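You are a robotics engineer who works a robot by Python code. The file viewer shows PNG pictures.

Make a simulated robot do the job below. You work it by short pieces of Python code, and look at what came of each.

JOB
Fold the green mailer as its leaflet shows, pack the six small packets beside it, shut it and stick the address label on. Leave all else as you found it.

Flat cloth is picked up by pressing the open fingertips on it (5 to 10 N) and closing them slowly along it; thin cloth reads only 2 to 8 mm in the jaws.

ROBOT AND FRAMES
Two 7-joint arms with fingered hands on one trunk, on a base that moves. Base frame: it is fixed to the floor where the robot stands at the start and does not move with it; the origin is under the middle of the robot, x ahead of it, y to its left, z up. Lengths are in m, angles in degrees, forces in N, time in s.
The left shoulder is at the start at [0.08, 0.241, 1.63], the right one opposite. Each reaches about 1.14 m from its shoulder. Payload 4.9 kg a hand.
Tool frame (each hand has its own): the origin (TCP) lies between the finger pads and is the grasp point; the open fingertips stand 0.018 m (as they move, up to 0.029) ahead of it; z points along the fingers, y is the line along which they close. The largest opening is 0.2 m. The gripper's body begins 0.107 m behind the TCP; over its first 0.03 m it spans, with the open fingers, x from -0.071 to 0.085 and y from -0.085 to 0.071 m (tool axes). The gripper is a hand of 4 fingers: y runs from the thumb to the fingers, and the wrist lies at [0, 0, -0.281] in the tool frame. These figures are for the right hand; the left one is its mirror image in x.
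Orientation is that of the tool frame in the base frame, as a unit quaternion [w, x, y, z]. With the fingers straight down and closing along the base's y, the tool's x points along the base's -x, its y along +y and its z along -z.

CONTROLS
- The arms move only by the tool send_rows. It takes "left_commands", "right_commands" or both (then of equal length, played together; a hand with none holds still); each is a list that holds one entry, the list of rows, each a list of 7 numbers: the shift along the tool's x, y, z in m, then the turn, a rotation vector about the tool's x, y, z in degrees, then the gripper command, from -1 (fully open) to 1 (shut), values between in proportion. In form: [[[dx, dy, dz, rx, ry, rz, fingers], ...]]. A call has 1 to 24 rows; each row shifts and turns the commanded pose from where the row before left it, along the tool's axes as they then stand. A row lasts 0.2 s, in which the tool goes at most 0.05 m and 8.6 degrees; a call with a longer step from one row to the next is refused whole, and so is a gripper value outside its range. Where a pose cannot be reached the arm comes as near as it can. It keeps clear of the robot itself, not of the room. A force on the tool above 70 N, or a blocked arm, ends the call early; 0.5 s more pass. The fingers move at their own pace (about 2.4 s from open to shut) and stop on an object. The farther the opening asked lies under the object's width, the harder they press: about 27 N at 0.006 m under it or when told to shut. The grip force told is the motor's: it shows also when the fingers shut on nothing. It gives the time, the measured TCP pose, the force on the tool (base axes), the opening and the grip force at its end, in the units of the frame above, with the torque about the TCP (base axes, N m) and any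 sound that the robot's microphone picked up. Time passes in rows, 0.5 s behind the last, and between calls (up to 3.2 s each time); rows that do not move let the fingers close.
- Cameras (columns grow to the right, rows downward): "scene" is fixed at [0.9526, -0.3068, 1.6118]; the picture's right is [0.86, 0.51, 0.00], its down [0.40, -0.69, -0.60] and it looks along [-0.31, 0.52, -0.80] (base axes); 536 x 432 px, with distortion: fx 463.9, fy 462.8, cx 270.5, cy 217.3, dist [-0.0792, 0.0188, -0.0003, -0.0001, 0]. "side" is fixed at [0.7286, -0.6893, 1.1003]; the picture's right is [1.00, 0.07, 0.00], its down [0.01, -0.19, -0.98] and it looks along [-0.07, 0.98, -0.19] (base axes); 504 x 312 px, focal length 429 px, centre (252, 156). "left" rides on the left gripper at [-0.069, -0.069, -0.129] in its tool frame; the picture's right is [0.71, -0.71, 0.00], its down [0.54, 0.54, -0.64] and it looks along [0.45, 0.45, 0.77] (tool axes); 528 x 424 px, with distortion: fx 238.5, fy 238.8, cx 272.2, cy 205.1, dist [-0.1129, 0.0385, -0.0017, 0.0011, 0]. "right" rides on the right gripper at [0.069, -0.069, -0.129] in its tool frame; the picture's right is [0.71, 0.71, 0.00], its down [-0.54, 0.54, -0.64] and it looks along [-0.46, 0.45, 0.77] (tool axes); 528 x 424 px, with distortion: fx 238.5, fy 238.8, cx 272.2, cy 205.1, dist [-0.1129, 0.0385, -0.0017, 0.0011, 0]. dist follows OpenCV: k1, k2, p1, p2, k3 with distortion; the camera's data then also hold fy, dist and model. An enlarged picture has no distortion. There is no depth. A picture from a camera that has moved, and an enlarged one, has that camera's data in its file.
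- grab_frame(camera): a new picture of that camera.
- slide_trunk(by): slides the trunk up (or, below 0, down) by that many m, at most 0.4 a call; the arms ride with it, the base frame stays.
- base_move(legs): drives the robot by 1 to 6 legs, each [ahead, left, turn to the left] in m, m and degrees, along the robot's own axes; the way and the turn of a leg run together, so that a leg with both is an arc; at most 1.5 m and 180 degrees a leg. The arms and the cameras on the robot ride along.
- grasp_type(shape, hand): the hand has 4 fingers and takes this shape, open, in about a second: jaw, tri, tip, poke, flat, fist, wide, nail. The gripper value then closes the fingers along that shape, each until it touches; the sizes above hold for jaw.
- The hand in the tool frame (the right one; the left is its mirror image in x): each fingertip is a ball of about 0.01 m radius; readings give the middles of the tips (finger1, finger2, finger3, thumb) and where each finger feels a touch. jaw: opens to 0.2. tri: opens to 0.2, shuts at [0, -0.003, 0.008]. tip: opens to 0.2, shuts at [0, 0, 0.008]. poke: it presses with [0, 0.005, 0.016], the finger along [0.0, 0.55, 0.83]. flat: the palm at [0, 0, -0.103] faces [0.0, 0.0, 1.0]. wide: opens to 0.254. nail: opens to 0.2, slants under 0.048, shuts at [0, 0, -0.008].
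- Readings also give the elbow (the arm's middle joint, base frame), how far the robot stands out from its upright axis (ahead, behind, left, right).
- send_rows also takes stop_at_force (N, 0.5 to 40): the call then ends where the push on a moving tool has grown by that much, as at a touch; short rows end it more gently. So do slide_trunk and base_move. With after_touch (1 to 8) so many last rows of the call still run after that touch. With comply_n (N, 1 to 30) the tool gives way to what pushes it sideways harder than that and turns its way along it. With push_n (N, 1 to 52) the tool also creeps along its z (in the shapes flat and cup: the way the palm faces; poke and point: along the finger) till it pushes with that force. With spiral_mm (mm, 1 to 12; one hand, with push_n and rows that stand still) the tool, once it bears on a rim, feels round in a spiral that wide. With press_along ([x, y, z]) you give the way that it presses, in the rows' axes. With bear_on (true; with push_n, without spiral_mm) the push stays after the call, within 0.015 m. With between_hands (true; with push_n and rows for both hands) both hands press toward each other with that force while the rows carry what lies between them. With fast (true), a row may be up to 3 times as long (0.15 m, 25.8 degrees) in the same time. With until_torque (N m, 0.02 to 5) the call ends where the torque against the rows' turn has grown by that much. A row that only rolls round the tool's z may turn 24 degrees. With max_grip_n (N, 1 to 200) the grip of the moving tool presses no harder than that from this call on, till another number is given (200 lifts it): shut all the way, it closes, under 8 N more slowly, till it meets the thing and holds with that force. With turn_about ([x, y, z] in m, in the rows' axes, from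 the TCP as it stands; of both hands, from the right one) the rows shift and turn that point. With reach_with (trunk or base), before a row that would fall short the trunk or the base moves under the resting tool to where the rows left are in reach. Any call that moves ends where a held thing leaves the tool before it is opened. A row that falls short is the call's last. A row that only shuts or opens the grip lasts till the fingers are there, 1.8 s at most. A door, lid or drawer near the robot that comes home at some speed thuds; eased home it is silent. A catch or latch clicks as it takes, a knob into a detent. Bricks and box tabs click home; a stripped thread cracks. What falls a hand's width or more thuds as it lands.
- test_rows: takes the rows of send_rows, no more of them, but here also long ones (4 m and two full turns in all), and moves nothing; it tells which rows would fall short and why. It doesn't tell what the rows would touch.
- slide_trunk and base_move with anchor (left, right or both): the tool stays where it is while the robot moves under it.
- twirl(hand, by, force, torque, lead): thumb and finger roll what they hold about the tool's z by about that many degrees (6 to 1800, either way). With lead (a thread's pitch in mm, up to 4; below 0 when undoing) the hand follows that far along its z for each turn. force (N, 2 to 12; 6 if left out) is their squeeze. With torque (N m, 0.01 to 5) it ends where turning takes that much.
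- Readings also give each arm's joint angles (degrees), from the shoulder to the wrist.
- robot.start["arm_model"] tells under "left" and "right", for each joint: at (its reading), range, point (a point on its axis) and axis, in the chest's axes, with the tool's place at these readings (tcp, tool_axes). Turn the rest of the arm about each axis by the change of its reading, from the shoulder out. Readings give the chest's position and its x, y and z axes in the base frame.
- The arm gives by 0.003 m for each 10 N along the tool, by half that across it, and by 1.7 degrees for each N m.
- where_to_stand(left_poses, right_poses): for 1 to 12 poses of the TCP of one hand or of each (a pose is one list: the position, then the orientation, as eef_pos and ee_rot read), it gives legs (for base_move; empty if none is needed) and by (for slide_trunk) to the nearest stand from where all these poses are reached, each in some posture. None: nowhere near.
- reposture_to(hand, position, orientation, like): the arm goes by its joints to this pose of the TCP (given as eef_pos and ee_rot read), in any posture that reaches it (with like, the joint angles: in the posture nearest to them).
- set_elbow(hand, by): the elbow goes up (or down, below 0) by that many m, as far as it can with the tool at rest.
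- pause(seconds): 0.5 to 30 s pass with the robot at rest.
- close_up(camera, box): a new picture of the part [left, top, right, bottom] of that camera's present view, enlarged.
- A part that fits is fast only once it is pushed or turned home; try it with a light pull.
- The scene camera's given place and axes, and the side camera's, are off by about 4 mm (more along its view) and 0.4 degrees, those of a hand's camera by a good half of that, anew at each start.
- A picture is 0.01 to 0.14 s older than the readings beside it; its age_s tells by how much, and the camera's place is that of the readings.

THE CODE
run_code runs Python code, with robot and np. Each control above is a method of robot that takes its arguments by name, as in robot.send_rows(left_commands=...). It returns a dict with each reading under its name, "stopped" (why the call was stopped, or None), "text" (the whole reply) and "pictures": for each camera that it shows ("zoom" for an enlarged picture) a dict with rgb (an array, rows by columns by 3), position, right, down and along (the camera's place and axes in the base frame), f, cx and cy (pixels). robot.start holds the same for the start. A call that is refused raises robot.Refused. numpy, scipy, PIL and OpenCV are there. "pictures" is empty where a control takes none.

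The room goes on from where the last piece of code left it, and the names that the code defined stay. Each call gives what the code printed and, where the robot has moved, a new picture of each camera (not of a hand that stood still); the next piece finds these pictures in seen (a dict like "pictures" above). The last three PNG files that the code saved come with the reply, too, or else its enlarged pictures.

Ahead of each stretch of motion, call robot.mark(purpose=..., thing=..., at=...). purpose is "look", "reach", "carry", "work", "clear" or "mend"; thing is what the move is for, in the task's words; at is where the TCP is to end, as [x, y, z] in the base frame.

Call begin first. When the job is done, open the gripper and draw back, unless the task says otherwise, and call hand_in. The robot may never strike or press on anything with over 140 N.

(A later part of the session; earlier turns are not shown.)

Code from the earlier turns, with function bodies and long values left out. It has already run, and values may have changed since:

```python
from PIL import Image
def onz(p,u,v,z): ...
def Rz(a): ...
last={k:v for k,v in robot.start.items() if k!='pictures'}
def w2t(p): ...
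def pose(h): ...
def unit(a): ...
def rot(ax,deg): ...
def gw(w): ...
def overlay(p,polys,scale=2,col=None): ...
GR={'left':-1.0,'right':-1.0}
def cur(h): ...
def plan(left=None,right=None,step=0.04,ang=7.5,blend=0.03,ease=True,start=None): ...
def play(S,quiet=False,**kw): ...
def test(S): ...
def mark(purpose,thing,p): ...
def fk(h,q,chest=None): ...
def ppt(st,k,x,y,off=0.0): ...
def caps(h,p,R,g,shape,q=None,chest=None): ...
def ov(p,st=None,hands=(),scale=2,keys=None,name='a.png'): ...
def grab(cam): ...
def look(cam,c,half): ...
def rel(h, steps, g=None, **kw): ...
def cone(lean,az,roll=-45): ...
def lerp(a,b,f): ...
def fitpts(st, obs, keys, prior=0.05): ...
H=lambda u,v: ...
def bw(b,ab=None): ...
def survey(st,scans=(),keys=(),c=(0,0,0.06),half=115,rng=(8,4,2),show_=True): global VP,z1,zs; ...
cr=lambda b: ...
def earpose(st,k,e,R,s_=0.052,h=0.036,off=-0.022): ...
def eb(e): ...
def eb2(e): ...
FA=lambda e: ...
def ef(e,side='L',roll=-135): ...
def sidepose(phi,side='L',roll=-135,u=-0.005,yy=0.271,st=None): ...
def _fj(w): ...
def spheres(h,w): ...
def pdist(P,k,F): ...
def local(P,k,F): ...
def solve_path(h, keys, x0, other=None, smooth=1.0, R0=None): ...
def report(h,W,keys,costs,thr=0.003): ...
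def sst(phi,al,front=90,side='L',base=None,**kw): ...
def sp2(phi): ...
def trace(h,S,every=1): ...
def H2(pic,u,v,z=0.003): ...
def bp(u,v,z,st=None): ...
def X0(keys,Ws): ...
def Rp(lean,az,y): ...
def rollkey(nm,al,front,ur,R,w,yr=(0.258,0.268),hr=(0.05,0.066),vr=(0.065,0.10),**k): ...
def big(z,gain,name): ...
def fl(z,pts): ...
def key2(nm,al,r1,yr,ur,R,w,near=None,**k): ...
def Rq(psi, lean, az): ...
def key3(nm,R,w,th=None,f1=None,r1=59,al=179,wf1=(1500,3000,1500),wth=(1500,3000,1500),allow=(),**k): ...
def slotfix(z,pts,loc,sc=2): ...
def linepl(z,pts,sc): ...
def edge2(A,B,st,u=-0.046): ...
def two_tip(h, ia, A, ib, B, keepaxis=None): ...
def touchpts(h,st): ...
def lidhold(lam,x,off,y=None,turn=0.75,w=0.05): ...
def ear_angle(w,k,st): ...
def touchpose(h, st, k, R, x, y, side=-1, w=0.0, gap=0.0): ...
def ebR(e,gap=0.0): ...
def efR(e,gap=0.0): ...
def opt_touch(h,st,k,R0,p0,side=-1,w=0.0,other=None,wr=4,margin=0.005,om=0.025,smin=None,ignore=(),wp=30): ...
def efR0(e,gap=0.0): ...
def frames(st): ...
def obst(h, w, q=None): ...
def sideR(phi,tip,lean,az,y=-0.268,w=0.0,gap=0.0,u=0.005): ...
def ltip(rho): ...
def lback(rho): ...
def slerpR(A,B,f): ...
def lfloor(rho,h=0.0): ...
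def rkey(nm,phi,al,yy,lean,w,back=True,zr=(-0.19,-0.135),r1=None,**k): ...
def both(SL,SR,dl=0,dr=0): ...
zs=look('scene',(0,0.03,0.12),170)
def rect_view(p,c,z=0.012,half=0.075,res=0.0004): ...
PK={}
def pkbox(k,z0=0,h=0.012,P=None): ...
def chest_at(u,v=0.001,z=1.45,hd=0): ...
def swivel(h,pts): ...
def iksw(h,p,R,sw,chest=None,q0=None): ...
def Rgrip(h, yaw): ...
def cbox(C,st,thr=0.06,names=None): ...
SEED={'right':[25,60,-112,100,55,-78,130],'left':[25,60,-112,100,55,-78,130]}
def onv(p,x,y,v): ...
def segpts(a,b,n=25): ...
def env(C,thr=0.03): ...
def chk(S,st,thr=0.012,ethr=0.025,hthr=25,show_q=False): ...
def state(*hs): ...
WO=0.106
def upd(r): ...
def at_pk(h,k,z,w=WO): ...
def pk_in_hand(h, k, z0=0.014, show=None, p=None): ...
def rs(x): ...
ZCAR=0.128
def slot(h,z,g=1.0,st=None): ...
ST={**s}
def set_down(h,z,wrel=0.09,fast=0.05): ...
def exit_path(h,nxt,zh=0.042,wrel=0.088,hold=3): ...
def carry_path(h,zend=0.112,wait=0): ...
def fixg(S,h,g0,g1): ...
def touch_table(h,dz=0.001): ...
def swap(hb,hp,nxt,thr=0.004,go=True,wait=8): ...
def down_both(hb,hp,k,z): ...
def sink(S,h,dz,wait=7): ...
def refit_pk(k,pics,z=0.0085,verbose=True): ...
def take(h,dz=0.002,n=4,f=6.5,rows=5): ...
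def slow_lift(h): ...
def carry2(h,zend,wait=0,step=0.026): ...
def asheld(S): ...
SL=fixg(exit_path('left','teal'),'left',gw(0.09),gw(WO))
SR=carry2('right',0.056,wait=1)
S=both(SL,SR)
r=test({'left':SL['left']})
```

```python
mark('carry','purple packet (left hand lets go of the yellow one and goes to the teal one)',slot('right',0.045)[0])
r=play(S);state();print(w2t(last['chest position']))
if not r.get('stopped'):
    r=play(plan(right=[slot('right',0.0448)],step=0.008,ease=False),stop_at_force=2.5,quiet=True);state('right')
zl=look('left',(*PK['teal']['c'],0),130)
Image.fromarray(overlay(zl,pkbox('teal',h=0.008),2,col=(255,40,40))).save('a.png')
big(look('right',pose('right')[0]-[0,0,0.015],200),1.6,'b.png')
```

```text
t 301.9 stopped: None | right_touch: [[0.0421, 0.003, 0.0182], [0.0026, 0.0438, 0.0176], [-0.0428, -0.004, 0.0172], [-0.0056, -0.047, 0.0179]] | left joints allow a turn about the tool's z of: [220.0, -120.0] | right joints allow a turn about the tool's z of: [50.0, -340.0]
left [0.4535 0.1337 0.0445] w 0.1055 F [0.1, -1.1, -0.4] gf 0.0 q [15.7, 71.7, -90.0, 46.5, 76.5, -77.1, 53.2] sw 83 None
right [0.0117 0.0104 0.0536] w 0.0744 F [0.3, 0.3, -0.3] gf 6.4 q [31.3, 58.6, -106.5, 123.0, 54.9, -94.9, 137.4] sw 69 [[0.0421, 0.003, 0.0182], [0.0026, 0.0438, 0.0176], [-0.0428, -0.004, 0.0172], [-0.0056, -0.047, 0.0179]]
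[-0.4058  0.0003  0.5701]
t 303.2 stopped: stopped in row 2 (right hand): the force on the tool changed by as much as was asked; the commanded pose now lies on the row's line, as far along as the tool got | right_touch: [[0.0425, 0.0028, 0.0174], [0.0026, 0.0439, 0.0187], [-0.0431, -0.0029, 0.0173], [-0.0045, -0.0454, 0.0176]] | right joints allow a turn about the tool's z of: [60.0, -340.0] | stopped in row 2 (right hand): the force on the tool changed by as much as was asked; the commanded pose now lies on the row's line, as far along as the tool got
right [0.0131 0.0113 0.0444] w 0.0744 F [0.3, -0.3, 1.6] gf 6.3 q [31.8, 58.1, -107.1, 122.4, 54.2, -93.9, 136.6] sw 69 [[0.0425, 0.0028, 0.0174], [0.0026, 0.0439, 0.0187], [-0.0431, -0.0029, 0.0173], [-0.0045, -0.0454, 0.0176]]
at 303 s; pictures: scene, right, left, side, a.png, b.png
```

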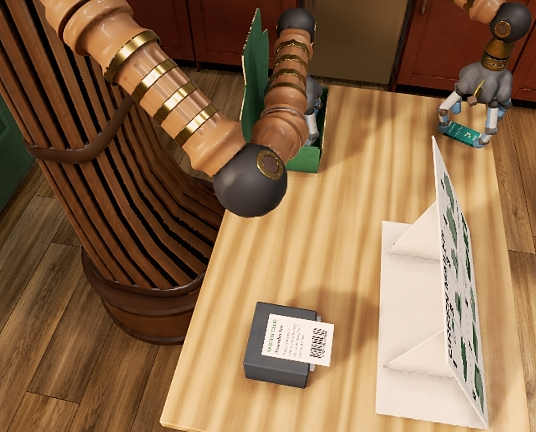

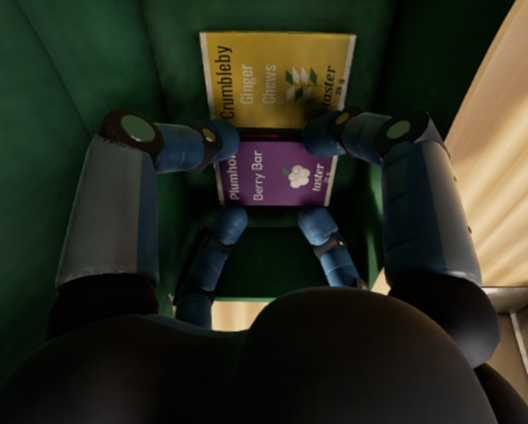

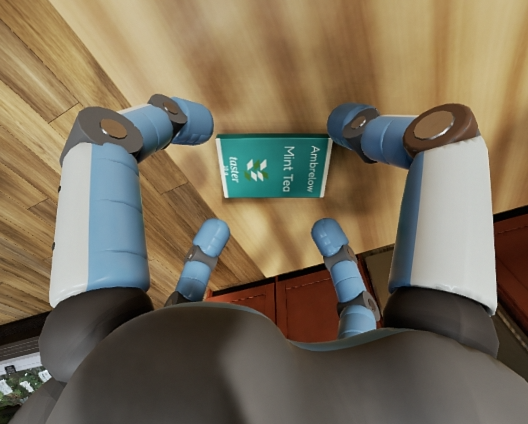

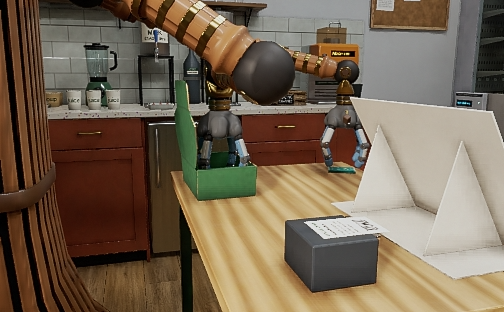

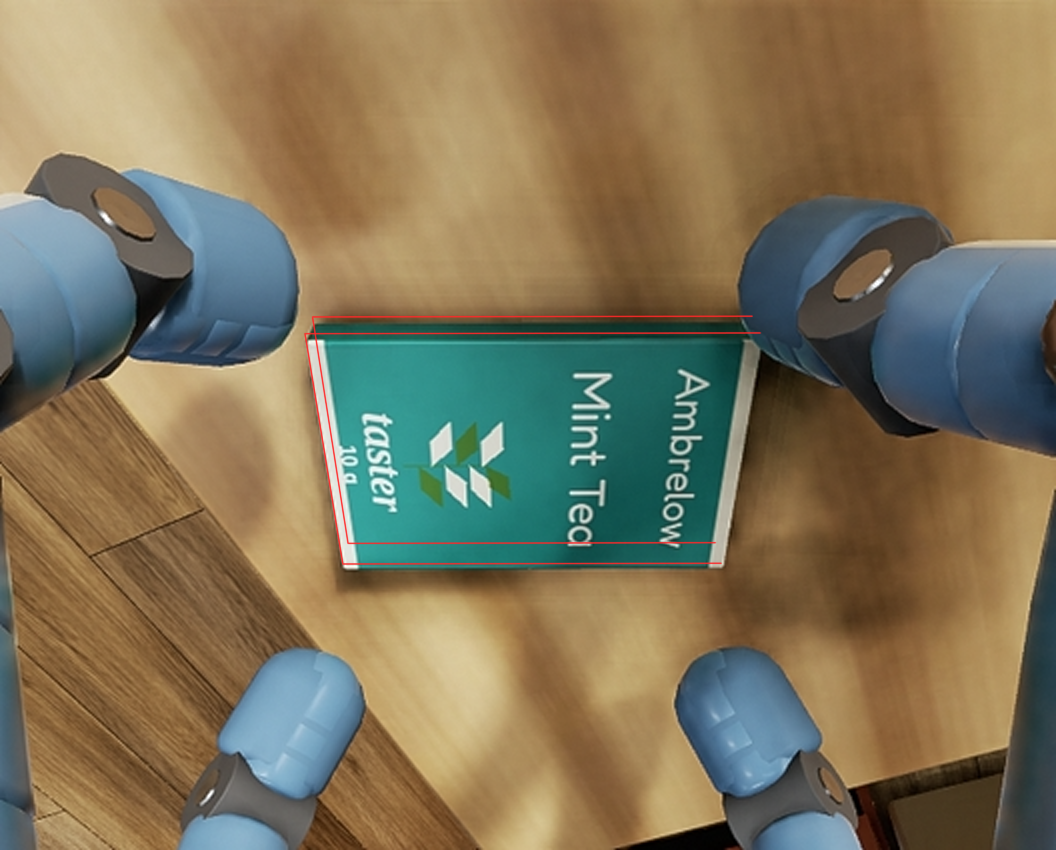

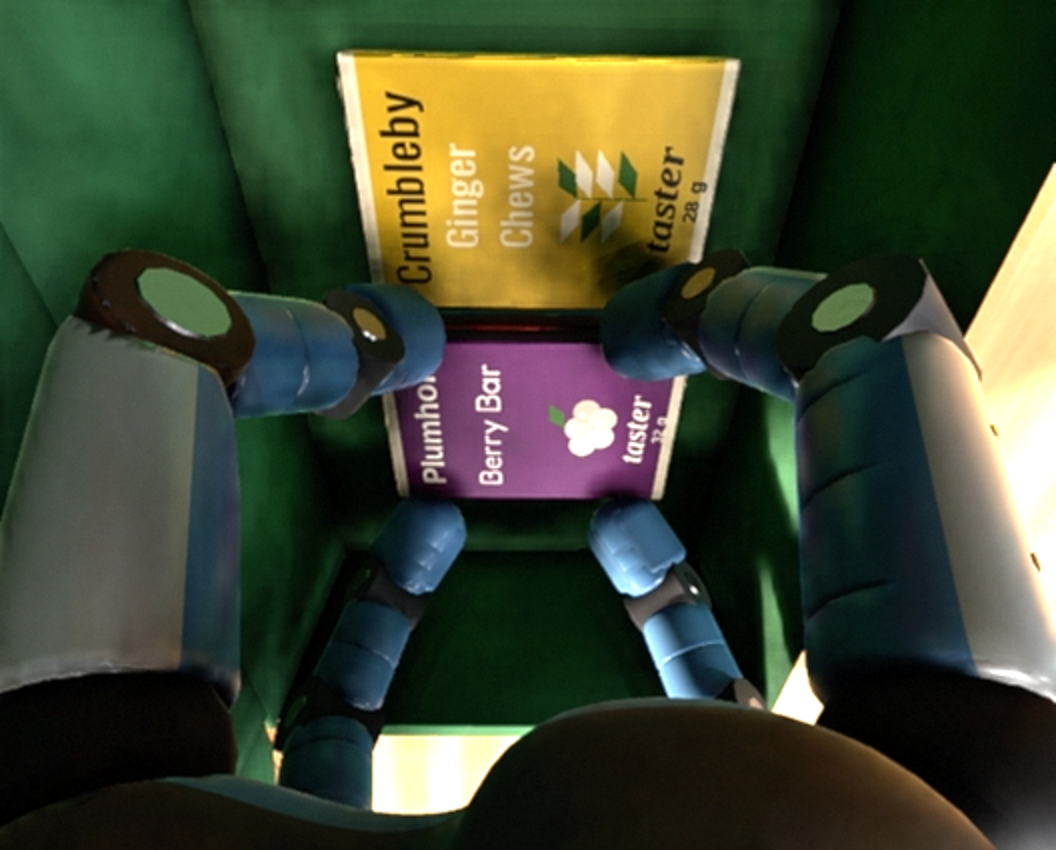

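```python
def Rlean(h,lean,az,yaw=None):
    # the packing orientation (2+2, camera inward), leaned so the wrist lies toward azimuth az (box frame, mirrored for the right hand)
    yaw=ST['yaw'] if yaw is None else yaw;sg=1 if h=='left' else -1;a=np.radians(az)*sg
    return Rz(np.radians(yaw))@rot([-np.sin(a),np.cos(a),0],lean)@Rgrip(h,0)
def lidpt(h,x,a,b,st):
    # x from the lid hinge, a outward from the dust flap crease, b in front of the lid
    sg=1 if h=='left' else -1;return ppt(st,'lid',-0.156-x,sg*(0.106+a),b)
def conepose(c,R,g=1.0): return (c-R[:,2]*0.008,R,g)
ST.update(lid=-0.8,dL=0,dR=-2,tuck=0);print({k:round(v,3) for k,v in ST.items()})
for cz in(1.45,1.50,1.58):
    ch=chest_at(-0.406,0,cz)
    for h in('left','right'):
        for nm,st,c,R in(('start',ST,(0.1,0.058,-0.025),(42,125)),('fold',ST,(0.1,0.012,0.055),(42,100)),('down',{**ST,'lid':52},(0.1,0.012,0.055),(48,90))):
            w=conepose(lidpt(h,*c,st),Rlean(h,*R));out=[]
            for sw in(50,75):
                q,e,s_=iksw(h,w[0],w[1],sw,ch,SEED[h]);out.append((round(s_),round(e,1),q.round().astype(int).tolist(),fk(h,q,ch)[2][3].round(2).tolist()))
            print(cz,h,nm,w[0].round(3),*out)
```

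```text
{'base': 0.0, 'front': 88.15, 'back': 86.684, 'lid': -0.8, 'tuck': 0, 'eFL': 90, 'eBL': 90, 'dL': 0, 'sL': 90, 'rL': 88, 'iL': 92, 'eFR': 90.0, 'eBR': 90.0, 'dR': -2, 'sR': 90.203, 'rR': 87.0, 'iR': 92.0, 'x': 0.011, 'y': 0.042, 'yaw': 2.419, 'pitch': 0.0, 'roll': 0.0, 'z': 0.0, 'tip': 0.0}
1.45 left start [-0.112  0.205  0.184] (105, np.float64(23.1), [107, 79, -147, 147, 36, -32, 100], [-0.44, 0.66, 0.55]) (105, np.float64(23.0), [107, 80, -147, 147, 37, -32, 100], [-0.44, 0.66, 0.56])
1.45 left fold [-0.028  0.163  0.19 ] (67, np.float64(0.7), [107, 56, -127, 137, 69, -62, 81], [-0.4, 0.59, 0.4]) (75, np.float64(0.0), [102, 62, -128, 137, 70, -54, 84], [-0.38, 0.62, 0.44])
1.45 left down [0.036 0.167 0.11 ] (50, np.float64(0.0), [106, 39, -119, 115, 78, -75, 64], [-0.37, 0.5, 0.31]) (75, np.float64(0.0), [92, 56, -124, 115, 90, -53, 66], [-0.31, 0.6, 0.4])
1.45 right start [-0.098 -0.132  0.184] (79, np.float64(17.9), [107, 66, -147, 147, 35, -44, 95], [-0.42, -0.62, 0.45]) (80, np.float64(17.9), [107, 66, -147, 147, 35, -44, 95], [-0.42, -0.63, 0.46])
1.45 right fold [-0.018 -0.083  0.19 ] (50, np.float64(0.0), [101, 44, -126, 136, 62, -71, 85], [-0.35, -0.53, 0.33]) (75, np.float64(0.0), [85, 62, -127, 136, 63, -50, 98], [-0.26, -0.62, 0.44])
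1.45 right down [ 0.047 -0.081  0.11 ] (50, np.float64(0.0), [91, 39, -117, 114, 76, -69, 70], [-0.3, -0.51, 0.31]) (75, np.float64(0.0), [77, 56, -123, 114, 87, -48, 74], [-0.22, -0.58, 0.4])
1.5 left start [-0.112  0.205  0.184] (100, np.float64(37.9), [107, 74, -147, 141, 41, -34, 93], [-0.43, 0.65, 0.57]) (100, np.float64(37.9), [107, 75, -147, 141, 41, -34, 93], [-0.43, 0.65, 0.57])
1.5 left fold [-0.028  0.163  0.19 ] (68, np.float64(0.7), [107, 55, -132, 132, 68, -57, 77], [-0.4, 0.59, 0.44]) (75, np.float64(0.0), [103, 60, -132, 132, 69, -51, 80], [-0.38, 0.61, 0.47])
1.5 left down [0.036 0.167 0.11 ] (50, np.float64(0.0), [106, 37, -121, 108, 77, -72, 58], [-0.37, 0.49, 0.35]) (75, np.float64(0.0), [91, 53, -126, 108, 90, -52, 61], [-0.3, 0.58, 0.43])
1.5 right start [-0.098 -0.132  0.184] (76, np.float64(30.8), [107, 62, -147, 142, 38, -45, 91], [-0.42, -0.61, 0.48]) (77, np.float64(30.8), [107, 63, -147, 142, 38, -45, 90], [-0.42, -0.61, 0.48])
1.5 right fold [-0.018 -0.083  0.19 ] (50, np.float64(0.0), [104, 43, -131, 131, 60, -67, 80], [-0.37, -0.53, 0.37]) (75, np.float64(0.0), [85, 59, -132, 131, 61, -47, 94], [-0.27, -0.61, 0.47])
1.5 right down [ 0.047 -0.081  0.11 ] (50, np.float64(0.0), [92, 37, -120, 108, 76, -66, 65], [-0.3, -0.49, 0.35]) (75, np.float64(0.0), [77, 53, -125, 108, 88, -46, 68], [-0.22, -0.57, 0.43])
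1.58 left start [-0.112  0.205  0.184] (93, np.float64(59.7), [107, 67, -147, 130, 51, -34, 79], [-0.43, 0.63, 0.59]) (94, np.float64(59.7), [107, 67, -147, 130, 51, -34, 79], [-0.43, 0.63, 0.59])
1.58 left fold [-0.028  0.163  0.19 ] (69, np.float64(0.7), [107, 52, -137, 122, 67, -51, 70], [-0.4, 0.57, 0.5]) (75, np.float64(0.0), [103, 55, -138, 122, 68, -47, 72], [-0.38, 0.59, 0.52])
1.58 left down [0.036 0.167 0.11 ] (50, np.float64(0.0), [106, 34, -123, 97, 77, -68, 49], [-0.36, 0.47, 0.42]) (75, np.float64(0.0), [89, 48, -129, 97, 92, -49, 51], [-0.3, 0.56, 0.48])
1.58 right start [-0.098 -0.132  0.184] (73, np.float64(53.4), [107, 57, -147, 130, 46, -43, 79], [-0.41, -0.59, 0.53]) (74, np.float64(53.4), [107, 57, -147, 130, 46, -43, 79], [-0.41, -0.59, 0.53])
1.58 right fold [-0.018 -0.083  0.19 ] (50, np.float64(0.0), [106, 41, -137, 121, 59, -61, 72], [-0.38, -0.51, 0.44]) (75, np.float64(0.0), [86, 55, -137, 121, 61, -41, 86], [-0.28, -0.59, 0.52])
1.58 right down [ 0.047 -0.081  0.11 ] (50, np.float64(0.0), [91, 34, -122, 96, 77, -62, 55], [-0.3, -0.47, 0.42]) (75, np.float64(0.0), [75, 48, -128, 96, 91, -43, 58], [-0.22, -0.54, 0.48])
at 303 s; pictures: none, as the robot has not moved
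```

```python
S38={**ST,'lid':56,'dL':88,'dR':88}
def poses_for(h):
    L=[('start',conepose(lidpt(h,0.1,0.058,-0.025,ST),Rlean(h,42,125))),('fold',conepose(lidpt(h,0.1,0.012,0.055,ST),Rlean(h,42,100))),('down',conepose(lidpt(h,0.1,0.012,0.055,{**ST,'lid':52}),Rlean(h,48,90)))]
    if h=='left':L+=[('stop',conepose(bp(-95,40,60),Rlean(h,25,130)))]
    else:L+=[('t0',conepose(ppt(S38,'tuck',-0.36,0.02,-0.018),Rlean(h,0,0))),('t1',conepose(ppt({**S38,'lid':62,'tuck':105},'tuck',-0.345,0.02,-0.018),Rlean(h,32,10)))]
    return L
for bu in(-0.53,-0.58,-0.63):
  for cz in(1.35,1.45):
    ch=chest_at(bu,0,cz)
    for h in('left','right'):
        out=[]
        for nm,w in poses_for(h):
            q,e,s_=iksw(h,w[0],w[1],70,ch,SEED[h]);out.append('%s e%.0f sw%.0f %s'%(nm,e,s_,q.round().astype(int).tolist()))
        print(bu,cz,h,' | '.join(out))
```

```text
-0.53 1.35 left start e10 sw72 [107, 64, -119, 147, 61, -56, 89] | fold e0 sw70 [84, 62, -103, 130, 83, -63, 91] | down e0 sw70 [76, 58, -103, 108, 97, -62, 73] | stop e0 sw70 [67, 59, -123, 138, 33, -73, 128]
-0.53 1.35 right start e8 sw70 [92, 62, -118, 147, 52, -58, 101] | fold e0 sw70 [71, 62, -102, 129, 80, -61, 97] | down e0 sw70 [64, 58, -102, 107, 95, -59, 77] | t0 e0 sw70 [17, 71, -81, 99, 73, -102, 122] | t1 e0 sw70 [9, 67, -80, 63, 94, -103, 99]
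-0.53 1.45 left start e0 sw78 [107, 64, -132, 139, 50, -45, 88] | fold e0 sw70 [86, 57, -113, 123, 78, -58, 83] | down e0 sw70 [75, 52, -108, 98, 95, -58, 63] | stop e0 sw70 [69, 55, -132, 127, 25, -63, 126]
-0.53 1.45 right start e0 sw70 [96, 58, -131, 139, 43, -50, 96] | fold e0 sw70 [73, 57, -112, 121, 75, -55, 89] | down e0 sw70 [64, 53, -107, 97, 95, -55, 67] | t0 e0 sw70 [18, 65, -87, 96, 66, -95, 119] | t1 e0 sw70 [5, 62, -82, 53, 89, -98, 90]
-0.58 1.35 left start e0 sw70 [100, 62, -113, 143, 60, -58, 93] | fold e0 sw70 [78, 63, -99, 123, 86, -63, 89] | down e0 sw70 [69, 58, -98, 101, 100, -63, 70] | stop e0 sw70 [64, 58, -117, 132, 38, -71, 123]
-0.58 1.35 right start e0 sw70 [86, 62, -112, 142, 55, -58, 102] | fold e0 sw70 [66, 63, -98, 121, 83, -61, 94] | down e0 sw70 [58, 58, -97, 98, 99, -60, 73] | t0 e0 sw70 [15, 72, -79, 90, 72, -101, 115] | t1 e0 sw70 [2, 69, -77, 47, 92, -105, 89]
-0.58 1.45 left start e0 sw70 [103, 58, -125, 134, 54, -51, 85] | fold e0 sw70 [80, 57, -108, 116, 81, -58, 81] | down e0 sw70 [68, 53, -103, 91, 99, -59, 61] | stop e0 sw70 [66, 54, -125, 122, 31, -62, 121]
-0.58 1.45 right start e0 sw70 [89, 58, -124, 134, 48, -50, 95] | fold e0 sw70 [68, 58, -106, 114, 79, -55, 86] | down e0 sw70 [57, 53, -102, 88, 99, -57, 63] | t0 e0 sw70 [15, 66, -84, 87, 66, -94, 112] | t1 e0 sw70 [-6, 65, -76, 31, 87, -99, 78]
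-0.63 1.35 left start e0 sw70 [93, 62, -108, 137, 63, -58, 93] | fold e0 sw70 [72, 63, -95, 116, 88, -63, 86] | down e0 sw70 [62, 59, -94, 92, 102, -64, 67] | stop e0 sw70 [61, 58, -111, 126, 43, -70, 119]
-0.63 1.35 right start e0 sw70 [80, 62, -107, 136, 59, -57, 100] | fold e0 sw70 [61, 63, -94, 113, 87, -61, 90] | down e0 sw70 [52, 59, -93, 89, 102, -62, 69] | t0 e0 sw70 [12, 73, -77, 81, 72, -99, 108] | t1 e2 sw70 [-15, 74, -63, 11, 78, -106, 69]
-0.63 1.45 left start e0 sw70 [96, 57, -119, 129, 57, -50, 86] | fold e0 sw70 [73, 58, -103, 109, 85, -58, 79] | down e0 sw70 [60, 53, -98, 82, 102, -61, 57] | stop e0 sw70 [62, 54, -119, 116, 36, -61, 116]
-0.63 1.45 right start e0 sw70 [83, 57, -118, 128, 52, -49, 94] | fold e0 sw70 [62, 58, -102, 107, 83, -56, 82] | down e0 sw70 [50, 54, -96, 79, 102, -59, 59] | t0 e0 sw70 [12, 67, -82, 77, 66, -92, 106] | t1 e23 sw70 [-16, 66, -45, 11, 58, -99, 66]
at 303 s; pictures: none, as the robot has not moved
```

```python
GC=gw(0.012);RIDE=np.array([-0.165,0.04,0.08])
def outside(h): return conepose(lidpt(h,0.1,0.125,-0.04,ST),Rlean(h,42,125),GC)
PK['teal']['c']+=Rz(np.radians(-24))[:2,:2]@[0,0.001]
p,R=pose('right');g=gw(0.09);To=outside('right');To=(To[0]-RIDE,To[1],GC)
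SR=plan(right=[(np.array([p[0]+0.004,p[1],0.118]),R,g),(np.array([0.05,-0.12,0.125]),slerpR(R,To[1],0.2),gw(0.06)),To],step=0.035,blend=0.015,start={'right':(p,R,g)})
SR['right']=[(p,R,1.0)]+[(p,R,g)]*3+[(a,b,(g if a[1]>-0.03 else GC)) for a,b,c in SR['right'][1:]]
SL=plan(left=[at_pk('left','teal',0.0225)],step=0.008)
S=both(SL,SR);print(len(SR['right']));chk({**S,'right':[(a,b,(g if a[1]>-0.1 else c)) for a,b,c in S['right']]},ST,thr=0.008);r=test(S)
```

```text
16
15 ('left', 'q', [13, 70, -90, 41, 77, -75, 50], 'sw', 83) ('right', 'q', [99, 69, -123, 134, 66, -42, 79], 'sw', 85)
every row is in reach
left fingertips at the last pose, as now bent (base frame): [[0.976, 0.681, 0.795], [0.983, 0.768, 0.795], [0.896, 0.775, 0.794], [0.889, 0.688, 0.794]]
right fingertips at the last pose, as now bent (base frame): [[0.7, 0.275, 0.909], [0.729, 0.228, 0.874], [0.674, 0.214, 0.85], [0.646, 0.261, 0.885]]
at 303 s; pictures: scene, side
```

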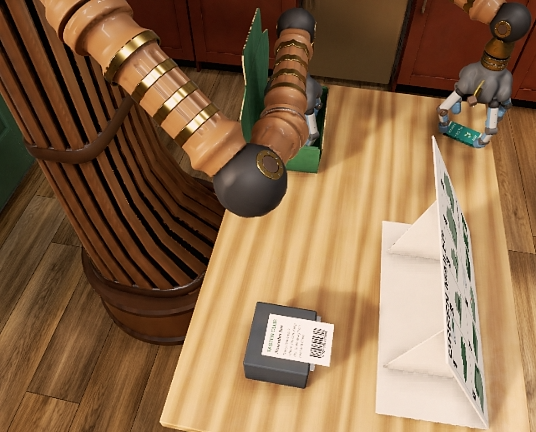

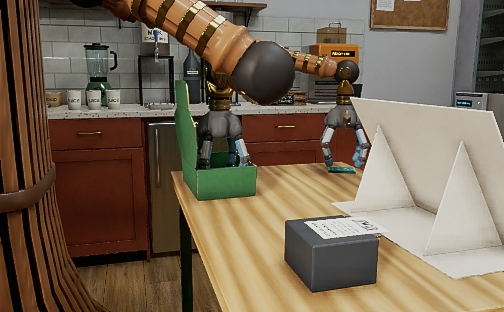

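```python
ps=grab('scene');print([w2t(onz(ps,x,y,0)).round(2) for x,y in((170,43),(520,80),(12,215),(5,130))])
mark('clear','purple packet (left hand comes down on the teal one)',To[0])
r=play(S);state()
if not r.get('stopped'):
    mark('reach','teal packet',at_pk('left','teal',0.02)[0])
    r=take('left',0.002);r=slow_lift('left')
big(look('left',pose('left')[0]-[0,0,0.015],130),1,'a.png')
s=survey(ST,keys=('x','y','yaw','lid','back'),c=(0.0,0.04,0.1),half=110,show_=False);ov(zs,s,name='b.png')
```

```text
[array([-0.97,  1.59, -0.78]), array([ 1.14,  1.61, -0.78]), array([-1.25,  0.16, -0.78]), array([-1.59,  0.67, -0.78])]
t 307.4 stopped: None | left joints allow a turn about the tool's z of: [220.0, -120.0] | right joints allow a turn about the tool's z of: [100.0, -360.0]
left [0.4521 0.1367 0.0226] w 0.1055 F [1.2, -0.4, -0.3] gf 0.0 q [14.5, 70.0, -89.7, 43.1, 75.8, -75.4, 51.2] sw 83 None
right [ 0.0552 -0.239   0.1055] w 0.0123 F [-0.2, 0.2, -0.3] gf 0.0 q [94.1, 76.8, -126.6, 134.4, 63.5, -33.8, 85.8] sw 94 None
left [0.4515 0.1375 0.0192] w 0.0802 F [-0.6, 0.9, 4.0] gf 6.4 q [14.2, 69.7, -89.5, 42.4, 75.6, -75.2, 50.9] sw 82 [[-0.0426, 0.0044, 0.0102], [-0.0025, 0.043, 0.0099], [0.0462, -0.0039, 0.0105], [0.0046, -0.0413, 0.01]]
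[[-0.0476, -0.0011, 0.0073], [0.001, 0.0481, 0.0072], [0.051, 0.0019, 0.007], [0.0, -0.0473, 0.0066]]
t 311.7 stopped: None | left_touch: [[-0.0436, 0.0029, 0.0184], [-0.0025, 0.0422, 0.0177], [0.0439, -0.0056, 0.0181], [0.0058, -0.0458, 0.018]] | left joints allow a turn about the tool's z of: [220.0, -120.0]
left [0.4521 0.1377 0.0328] w 0.0738 F [-1.0, -0.1, -0.4] gf 6.4 q [15.3, 70.3, -89.1, 44.7, 75.3, -76.4, 51.9] sw 82 [[-0.0436, 0.0029, 0.0184], [-0.0025, 0.0422, 0.0177], [0.0439, -0.0056, 0.0181], [0.0058, -0.0458, 0.018]]
[[-0.0458, -0.0023, 0.0067], [0.0022, 0.0444, 0.0067], [0.0459, 0.0016, 0.0071], [-0.0004, -0.0429, 0.0068]]
{'x': 11.8, 'y': 42.7, 'yaw': 2.4, 'lid': -0.9, 'back': 86.4} n 1020 med 0.75
at 312 s; pictures: scene, right, left, side, a.png, b.png
```

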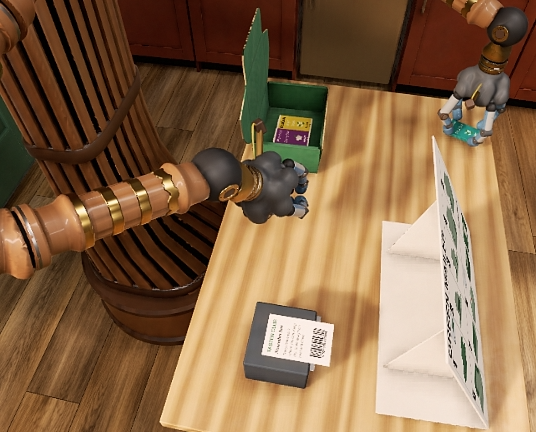

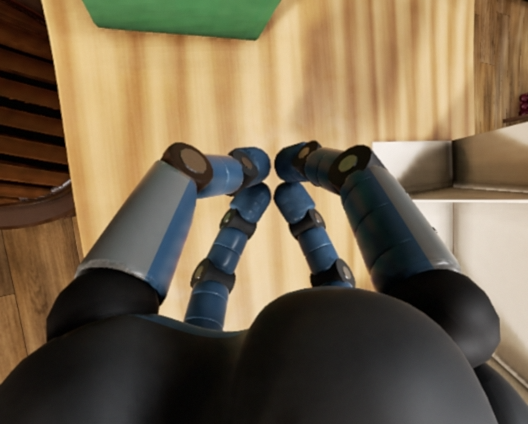

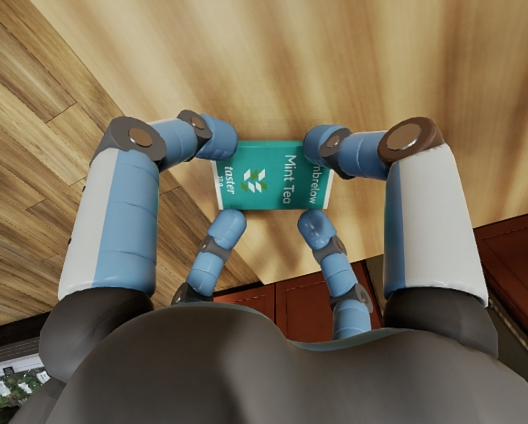

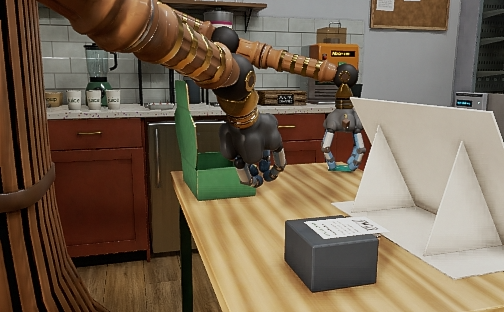

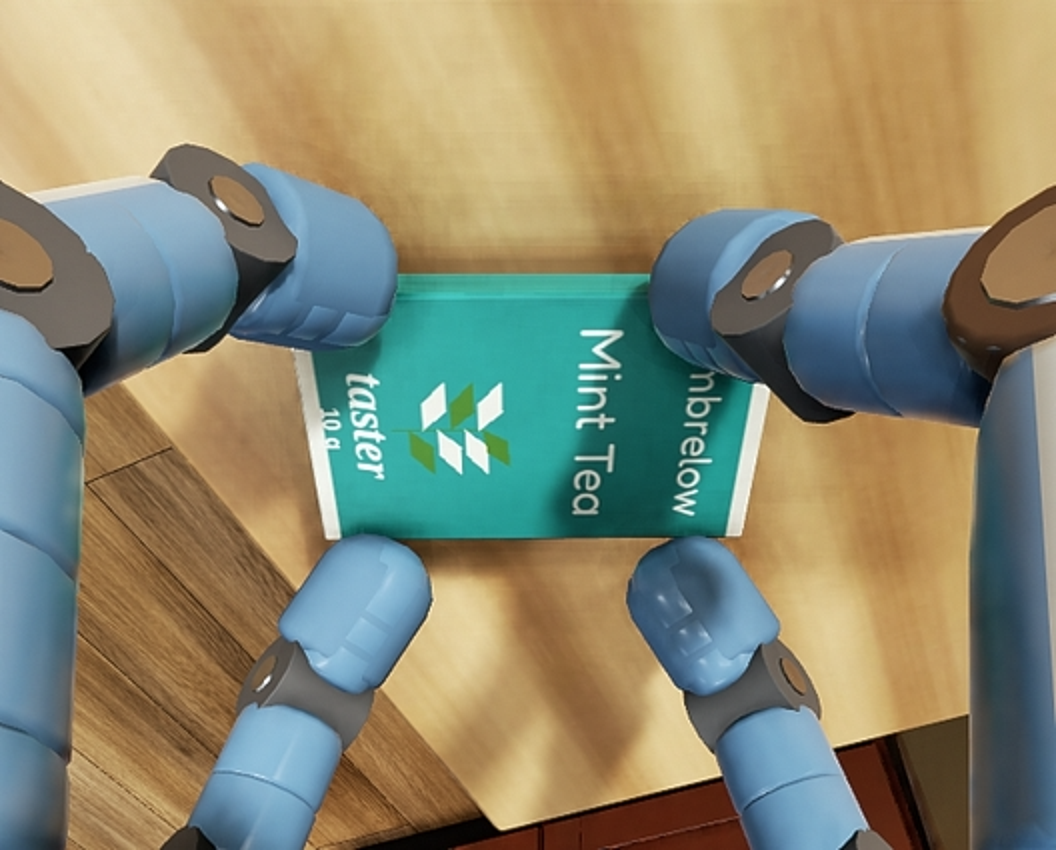

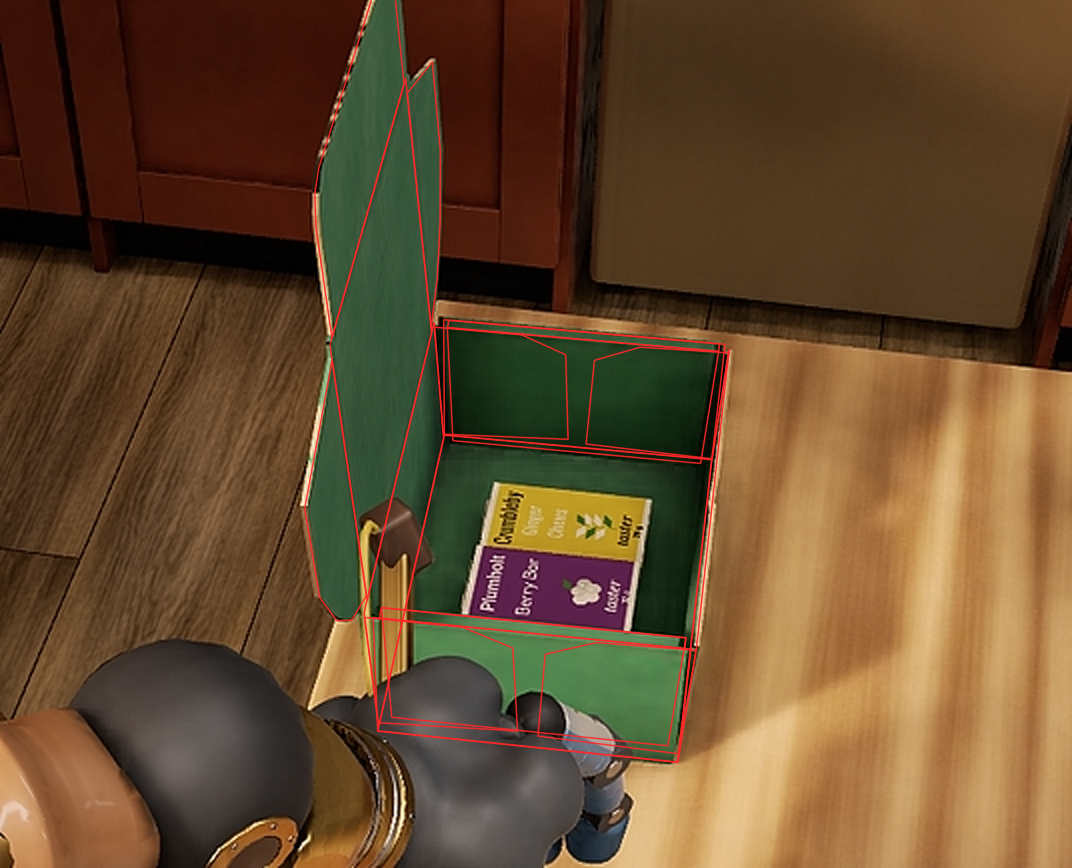

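```python
S=carry2('left',0.062,step=0.028);print(len(S['left']));chk(asheld(S),ST,thr=0.009,hthr=40)
mark('carry','teal packet',slot('left',0.051)[0])
r=play(S);state('left')
if not r.get('stopped'):
    r=play(plan(left=[slot('left',0.0505)],step=0.008,ease=False),stop_at_force=2.5,quiet=True);state('left')
big(look('left',pose('left')[0]-[0,0,0.015],200),1.3,'a.png')
def outside(h): return conepose(lidpt(h,0.1,0.14 if h=='left' else 0.125,-0.04,ST),Rlean(h,42,125),GC)
p,R=pose('left');g=gw(0.09);To=outside('left');To=(To[0]-RIDE,To[1],GC);print(To[0])
SL=plan(left=[(np.array([p[0]+0.004,p[1],0.12]),R,g),(np.array([0.045,0.17,0.128]),slerpR(R,To[1],0.25),gw(0.06)),To],step=0.035,blend=0.015,start={'left':(p,R,g)})
SL['left']=[(p,R,1.0)]+[(p,R,g)]*3+[(a,b,(g if a[2]<0.115 and a[1]<0.1 else GC)) for a,b,c in SL['left'][1:]]
chk({'left':[(a,b,(g if a[1]<0.16 else c)) for a,b,c in SL['left']]},ST,thr=0.012);r=test(SL)
for h,w in(('left',To),('right',cur('right'))):
    for t in np.linspace(0,1,6):
        d=np.array([0,0,0.08])+t*RIDE*[1,1,0];cb=cbox(caps(h,w[0]+d,w[1],GC,'jaw'),ST,0.04);print(h,round(t,1),{k:cb[k] for k in sorted(cb,key=cb.get)[:2]},end='; ')
    print()
```

```text
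22
21 ('left', 'q', [46, 60, -111, 129, 55, -94, 135], 'sw', 71)
t 314.2 stopped: stopped in row 11 (left hand): the held thing left the tool; the commanded pose is now the measured one | left joints allow a turn about the tool's z of: [270.0, -90.0] | stopped in row 11 (left hand): the held thing left the tool; the commanded pose is now the measured one
left [0.2633 0.1077 0.1228] w 0.0605 F [0.2, 0.1, 0.6] gf 0.0 q [36.2, 71.6, -93.6, 98.2, 70.5, -89.1, 96.2] sw 79 None
[0.0343 0.2461 0.1032]
15 ('left', 'q', [106, 67, -126, 137, 61, -44, 82], 'sw', 82)
every row is in reach
left fingertips at the last pose, as now bent (base frame): [[0.526, 0.684, 0.89], [0.518, 0.705, 0.875], [0.495, 0.695, 0.862], [0.502, 0.671, 0.879]]
left 0.0 {}; left 0.2 {'thp:dL': 30, 'thm:dL': 32}; left 0.4 {'thm:dL': 20, 'thd:dL': 24}; left 0.6 {'thm:dL': 22, 'thd:dL': 23}; left 0.8 {'f1d:dL': 39, 'thd:dL': 40}; left 1.0 {}; 
right 0.0 {}; right 0.2 {}; right 0.4 {}; right 0.6 {}; right 0.8 {}; right 1.0 {'f1d:dR': 38, 'f1m:dR': 39};
at 316 s; pictures: scene, left, side, a.png
```

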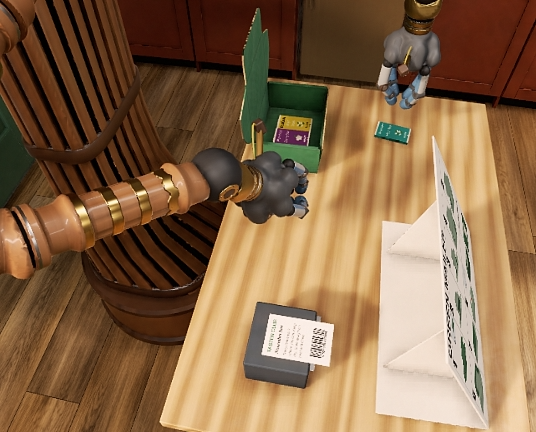

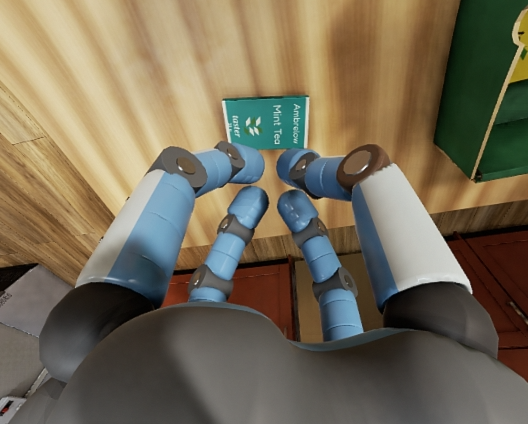

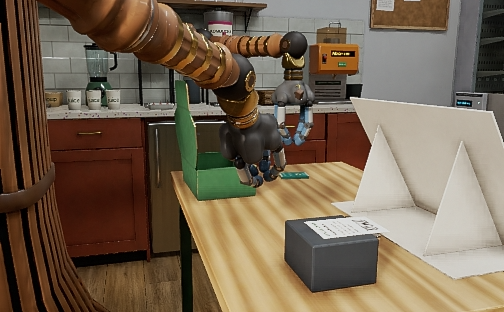

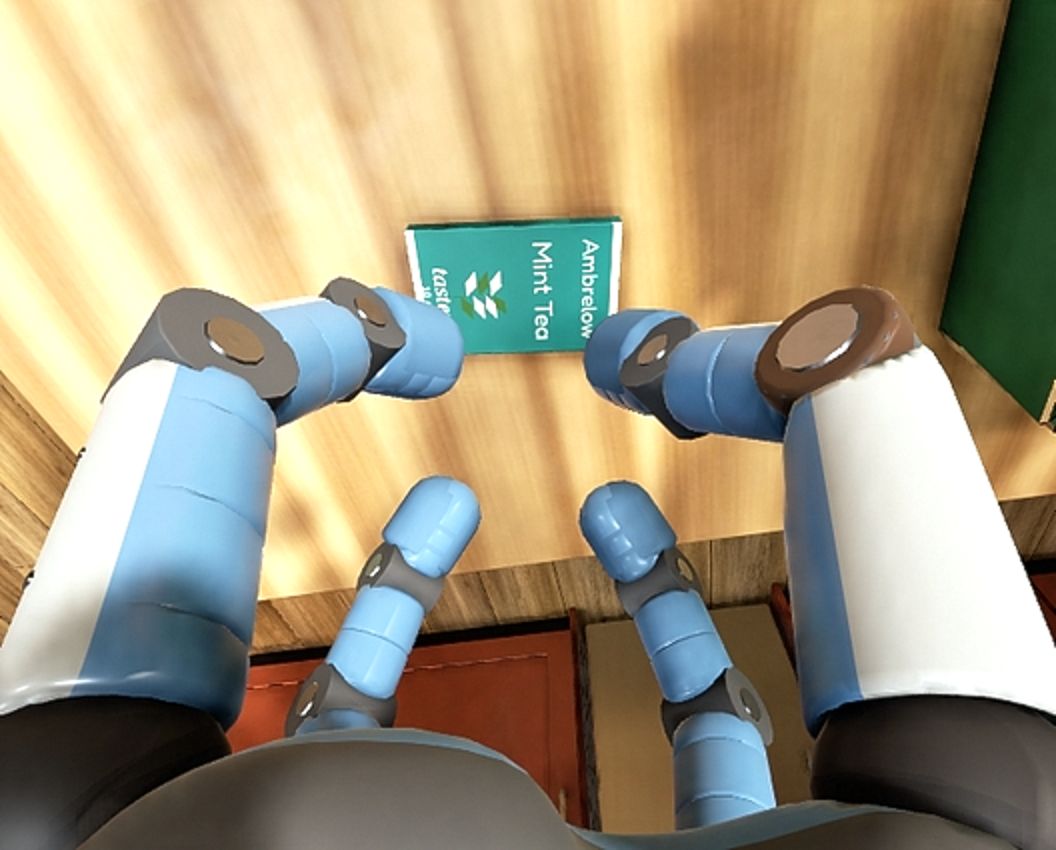

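```python
zy=look('scene',(0.272,0.115,0.01),45);im=rect_view(zy,(0.272,0.115),z=0.008,res=0.0002);Image.fromarray(im).save('a.png')
```

```text
at 316 s; pictures: a.png
```

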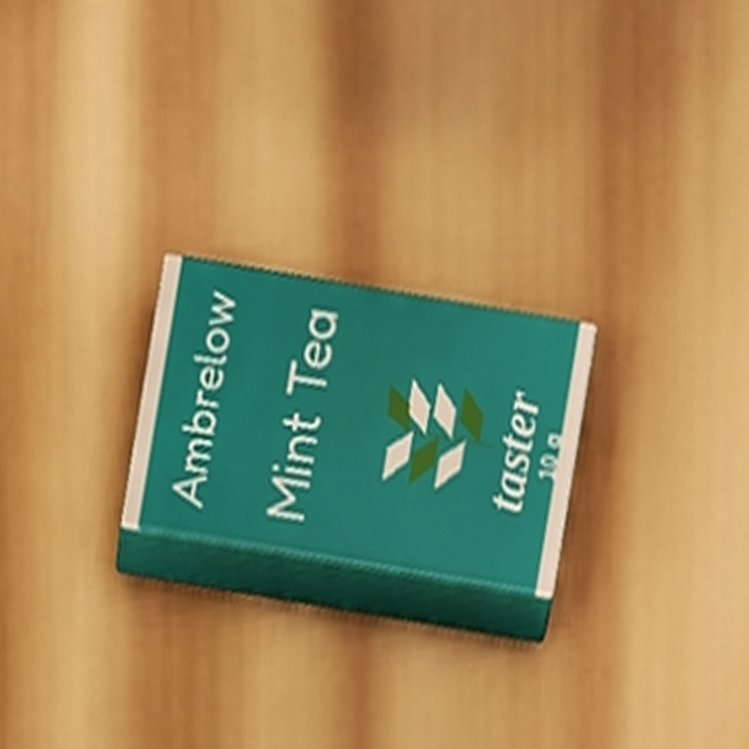

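```python
PK['teal']['c']=np.array([0.2692,0.1055]);PK['teal']['yaw']=-9.3
Tt=at_pk('left','teal',0.0225);pL,RL=pose('left')
SL=plan(left=[(Tt[0]+[0,0,0.03],Tt[1],Tt[2]),Tt],step=0.014,blend=0.01,start={'left':(pL,RL,Tt[2])})
mark('mend','teal packet (grip it anew)',Tt[0])
r=play(SL);state('left')
zl=look('left',(*PK['teal']['c'],0),130)
Image.fromarray(overlay(zl,pkbox('teal',h=0.008),2,col=(255,40,40))).save('b.png')
if last['left_gripper_width']>0.1 and not r.get('stopped'):
    r=take('left',0.002,n=3,f=3,rows=7);r=slow_lift('left')
big(look('left',pose('left')[0]-[0,0,0.015],130),1,'a.png');big(look('side',(*PK['teal']['c'],0.02),35),1,'c.png')
```

```text
t 318.4 stopped: None | left joints allow a turn about the tool's z of: [270.0, -110.0]
left [0.2695 0.107  0.0238] w 0.105 F [0.3, 1.0, 0.0] gf 0.1 q [34.8, 65.2, -98.1, 89.9, 65.0, -82.3, 94.7] sw 78 None
left [0.2693 0.1057 0.0191] w 0.0779 F [-0.7, 0.6, 2.1] gf 2.1 q [34.7, 64.9, -98.2, 89.6, 64.7, -82.2, 94.6] sw 78 [[-0.0443, 0.0051, 0.0111], [-0.0047, 0.0462, 0.0115], [0.0493, -0.0039, 0.0129], [0.0048, -0.0409, 0.0112]]
[[-0.0493, -0.0013, 0.0086], [0.0008, 0.0514, 0.0087], [0.053, 0.0013, 0.008], [0.0001, -0.0469, 0.0079]]
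t 323.0 stopped: stopped in row 5 (left hand): the held thing left the tool; the commanded pose is now the measured one | left_touch: [[-0.0432, 0.005, 0.0174], [-0.0049, 0.0454, 0.0191], -, -] | left joints allow a turn about the tool's z of: [270.0, -110.0] | stopped in row 5 (left hand): the held thing left the tool; the commanded pose is now the measured one
left [0.2685 0.108  0.0297] w 0.0748 F [0.1, -0.1, -1.6] gf 3.3 q [35.1, 65.3, -97.5, 90.7, 65.0, -83.1, 94.9] sw 78 [[-0.0432, 0.005, 0.0174], [-0.0049, 0.0454, 0.0191], None, None]
[[-0.0465, -0.0013, 0.007], [0.0013, 0.0467, 0.0084], [0.0474, -0.0004, 0.0073], [-0.0002, -0.0429, 0.0071]]
at 324 s; pictures: scene, left, side, b.png, a.png, c.png
```

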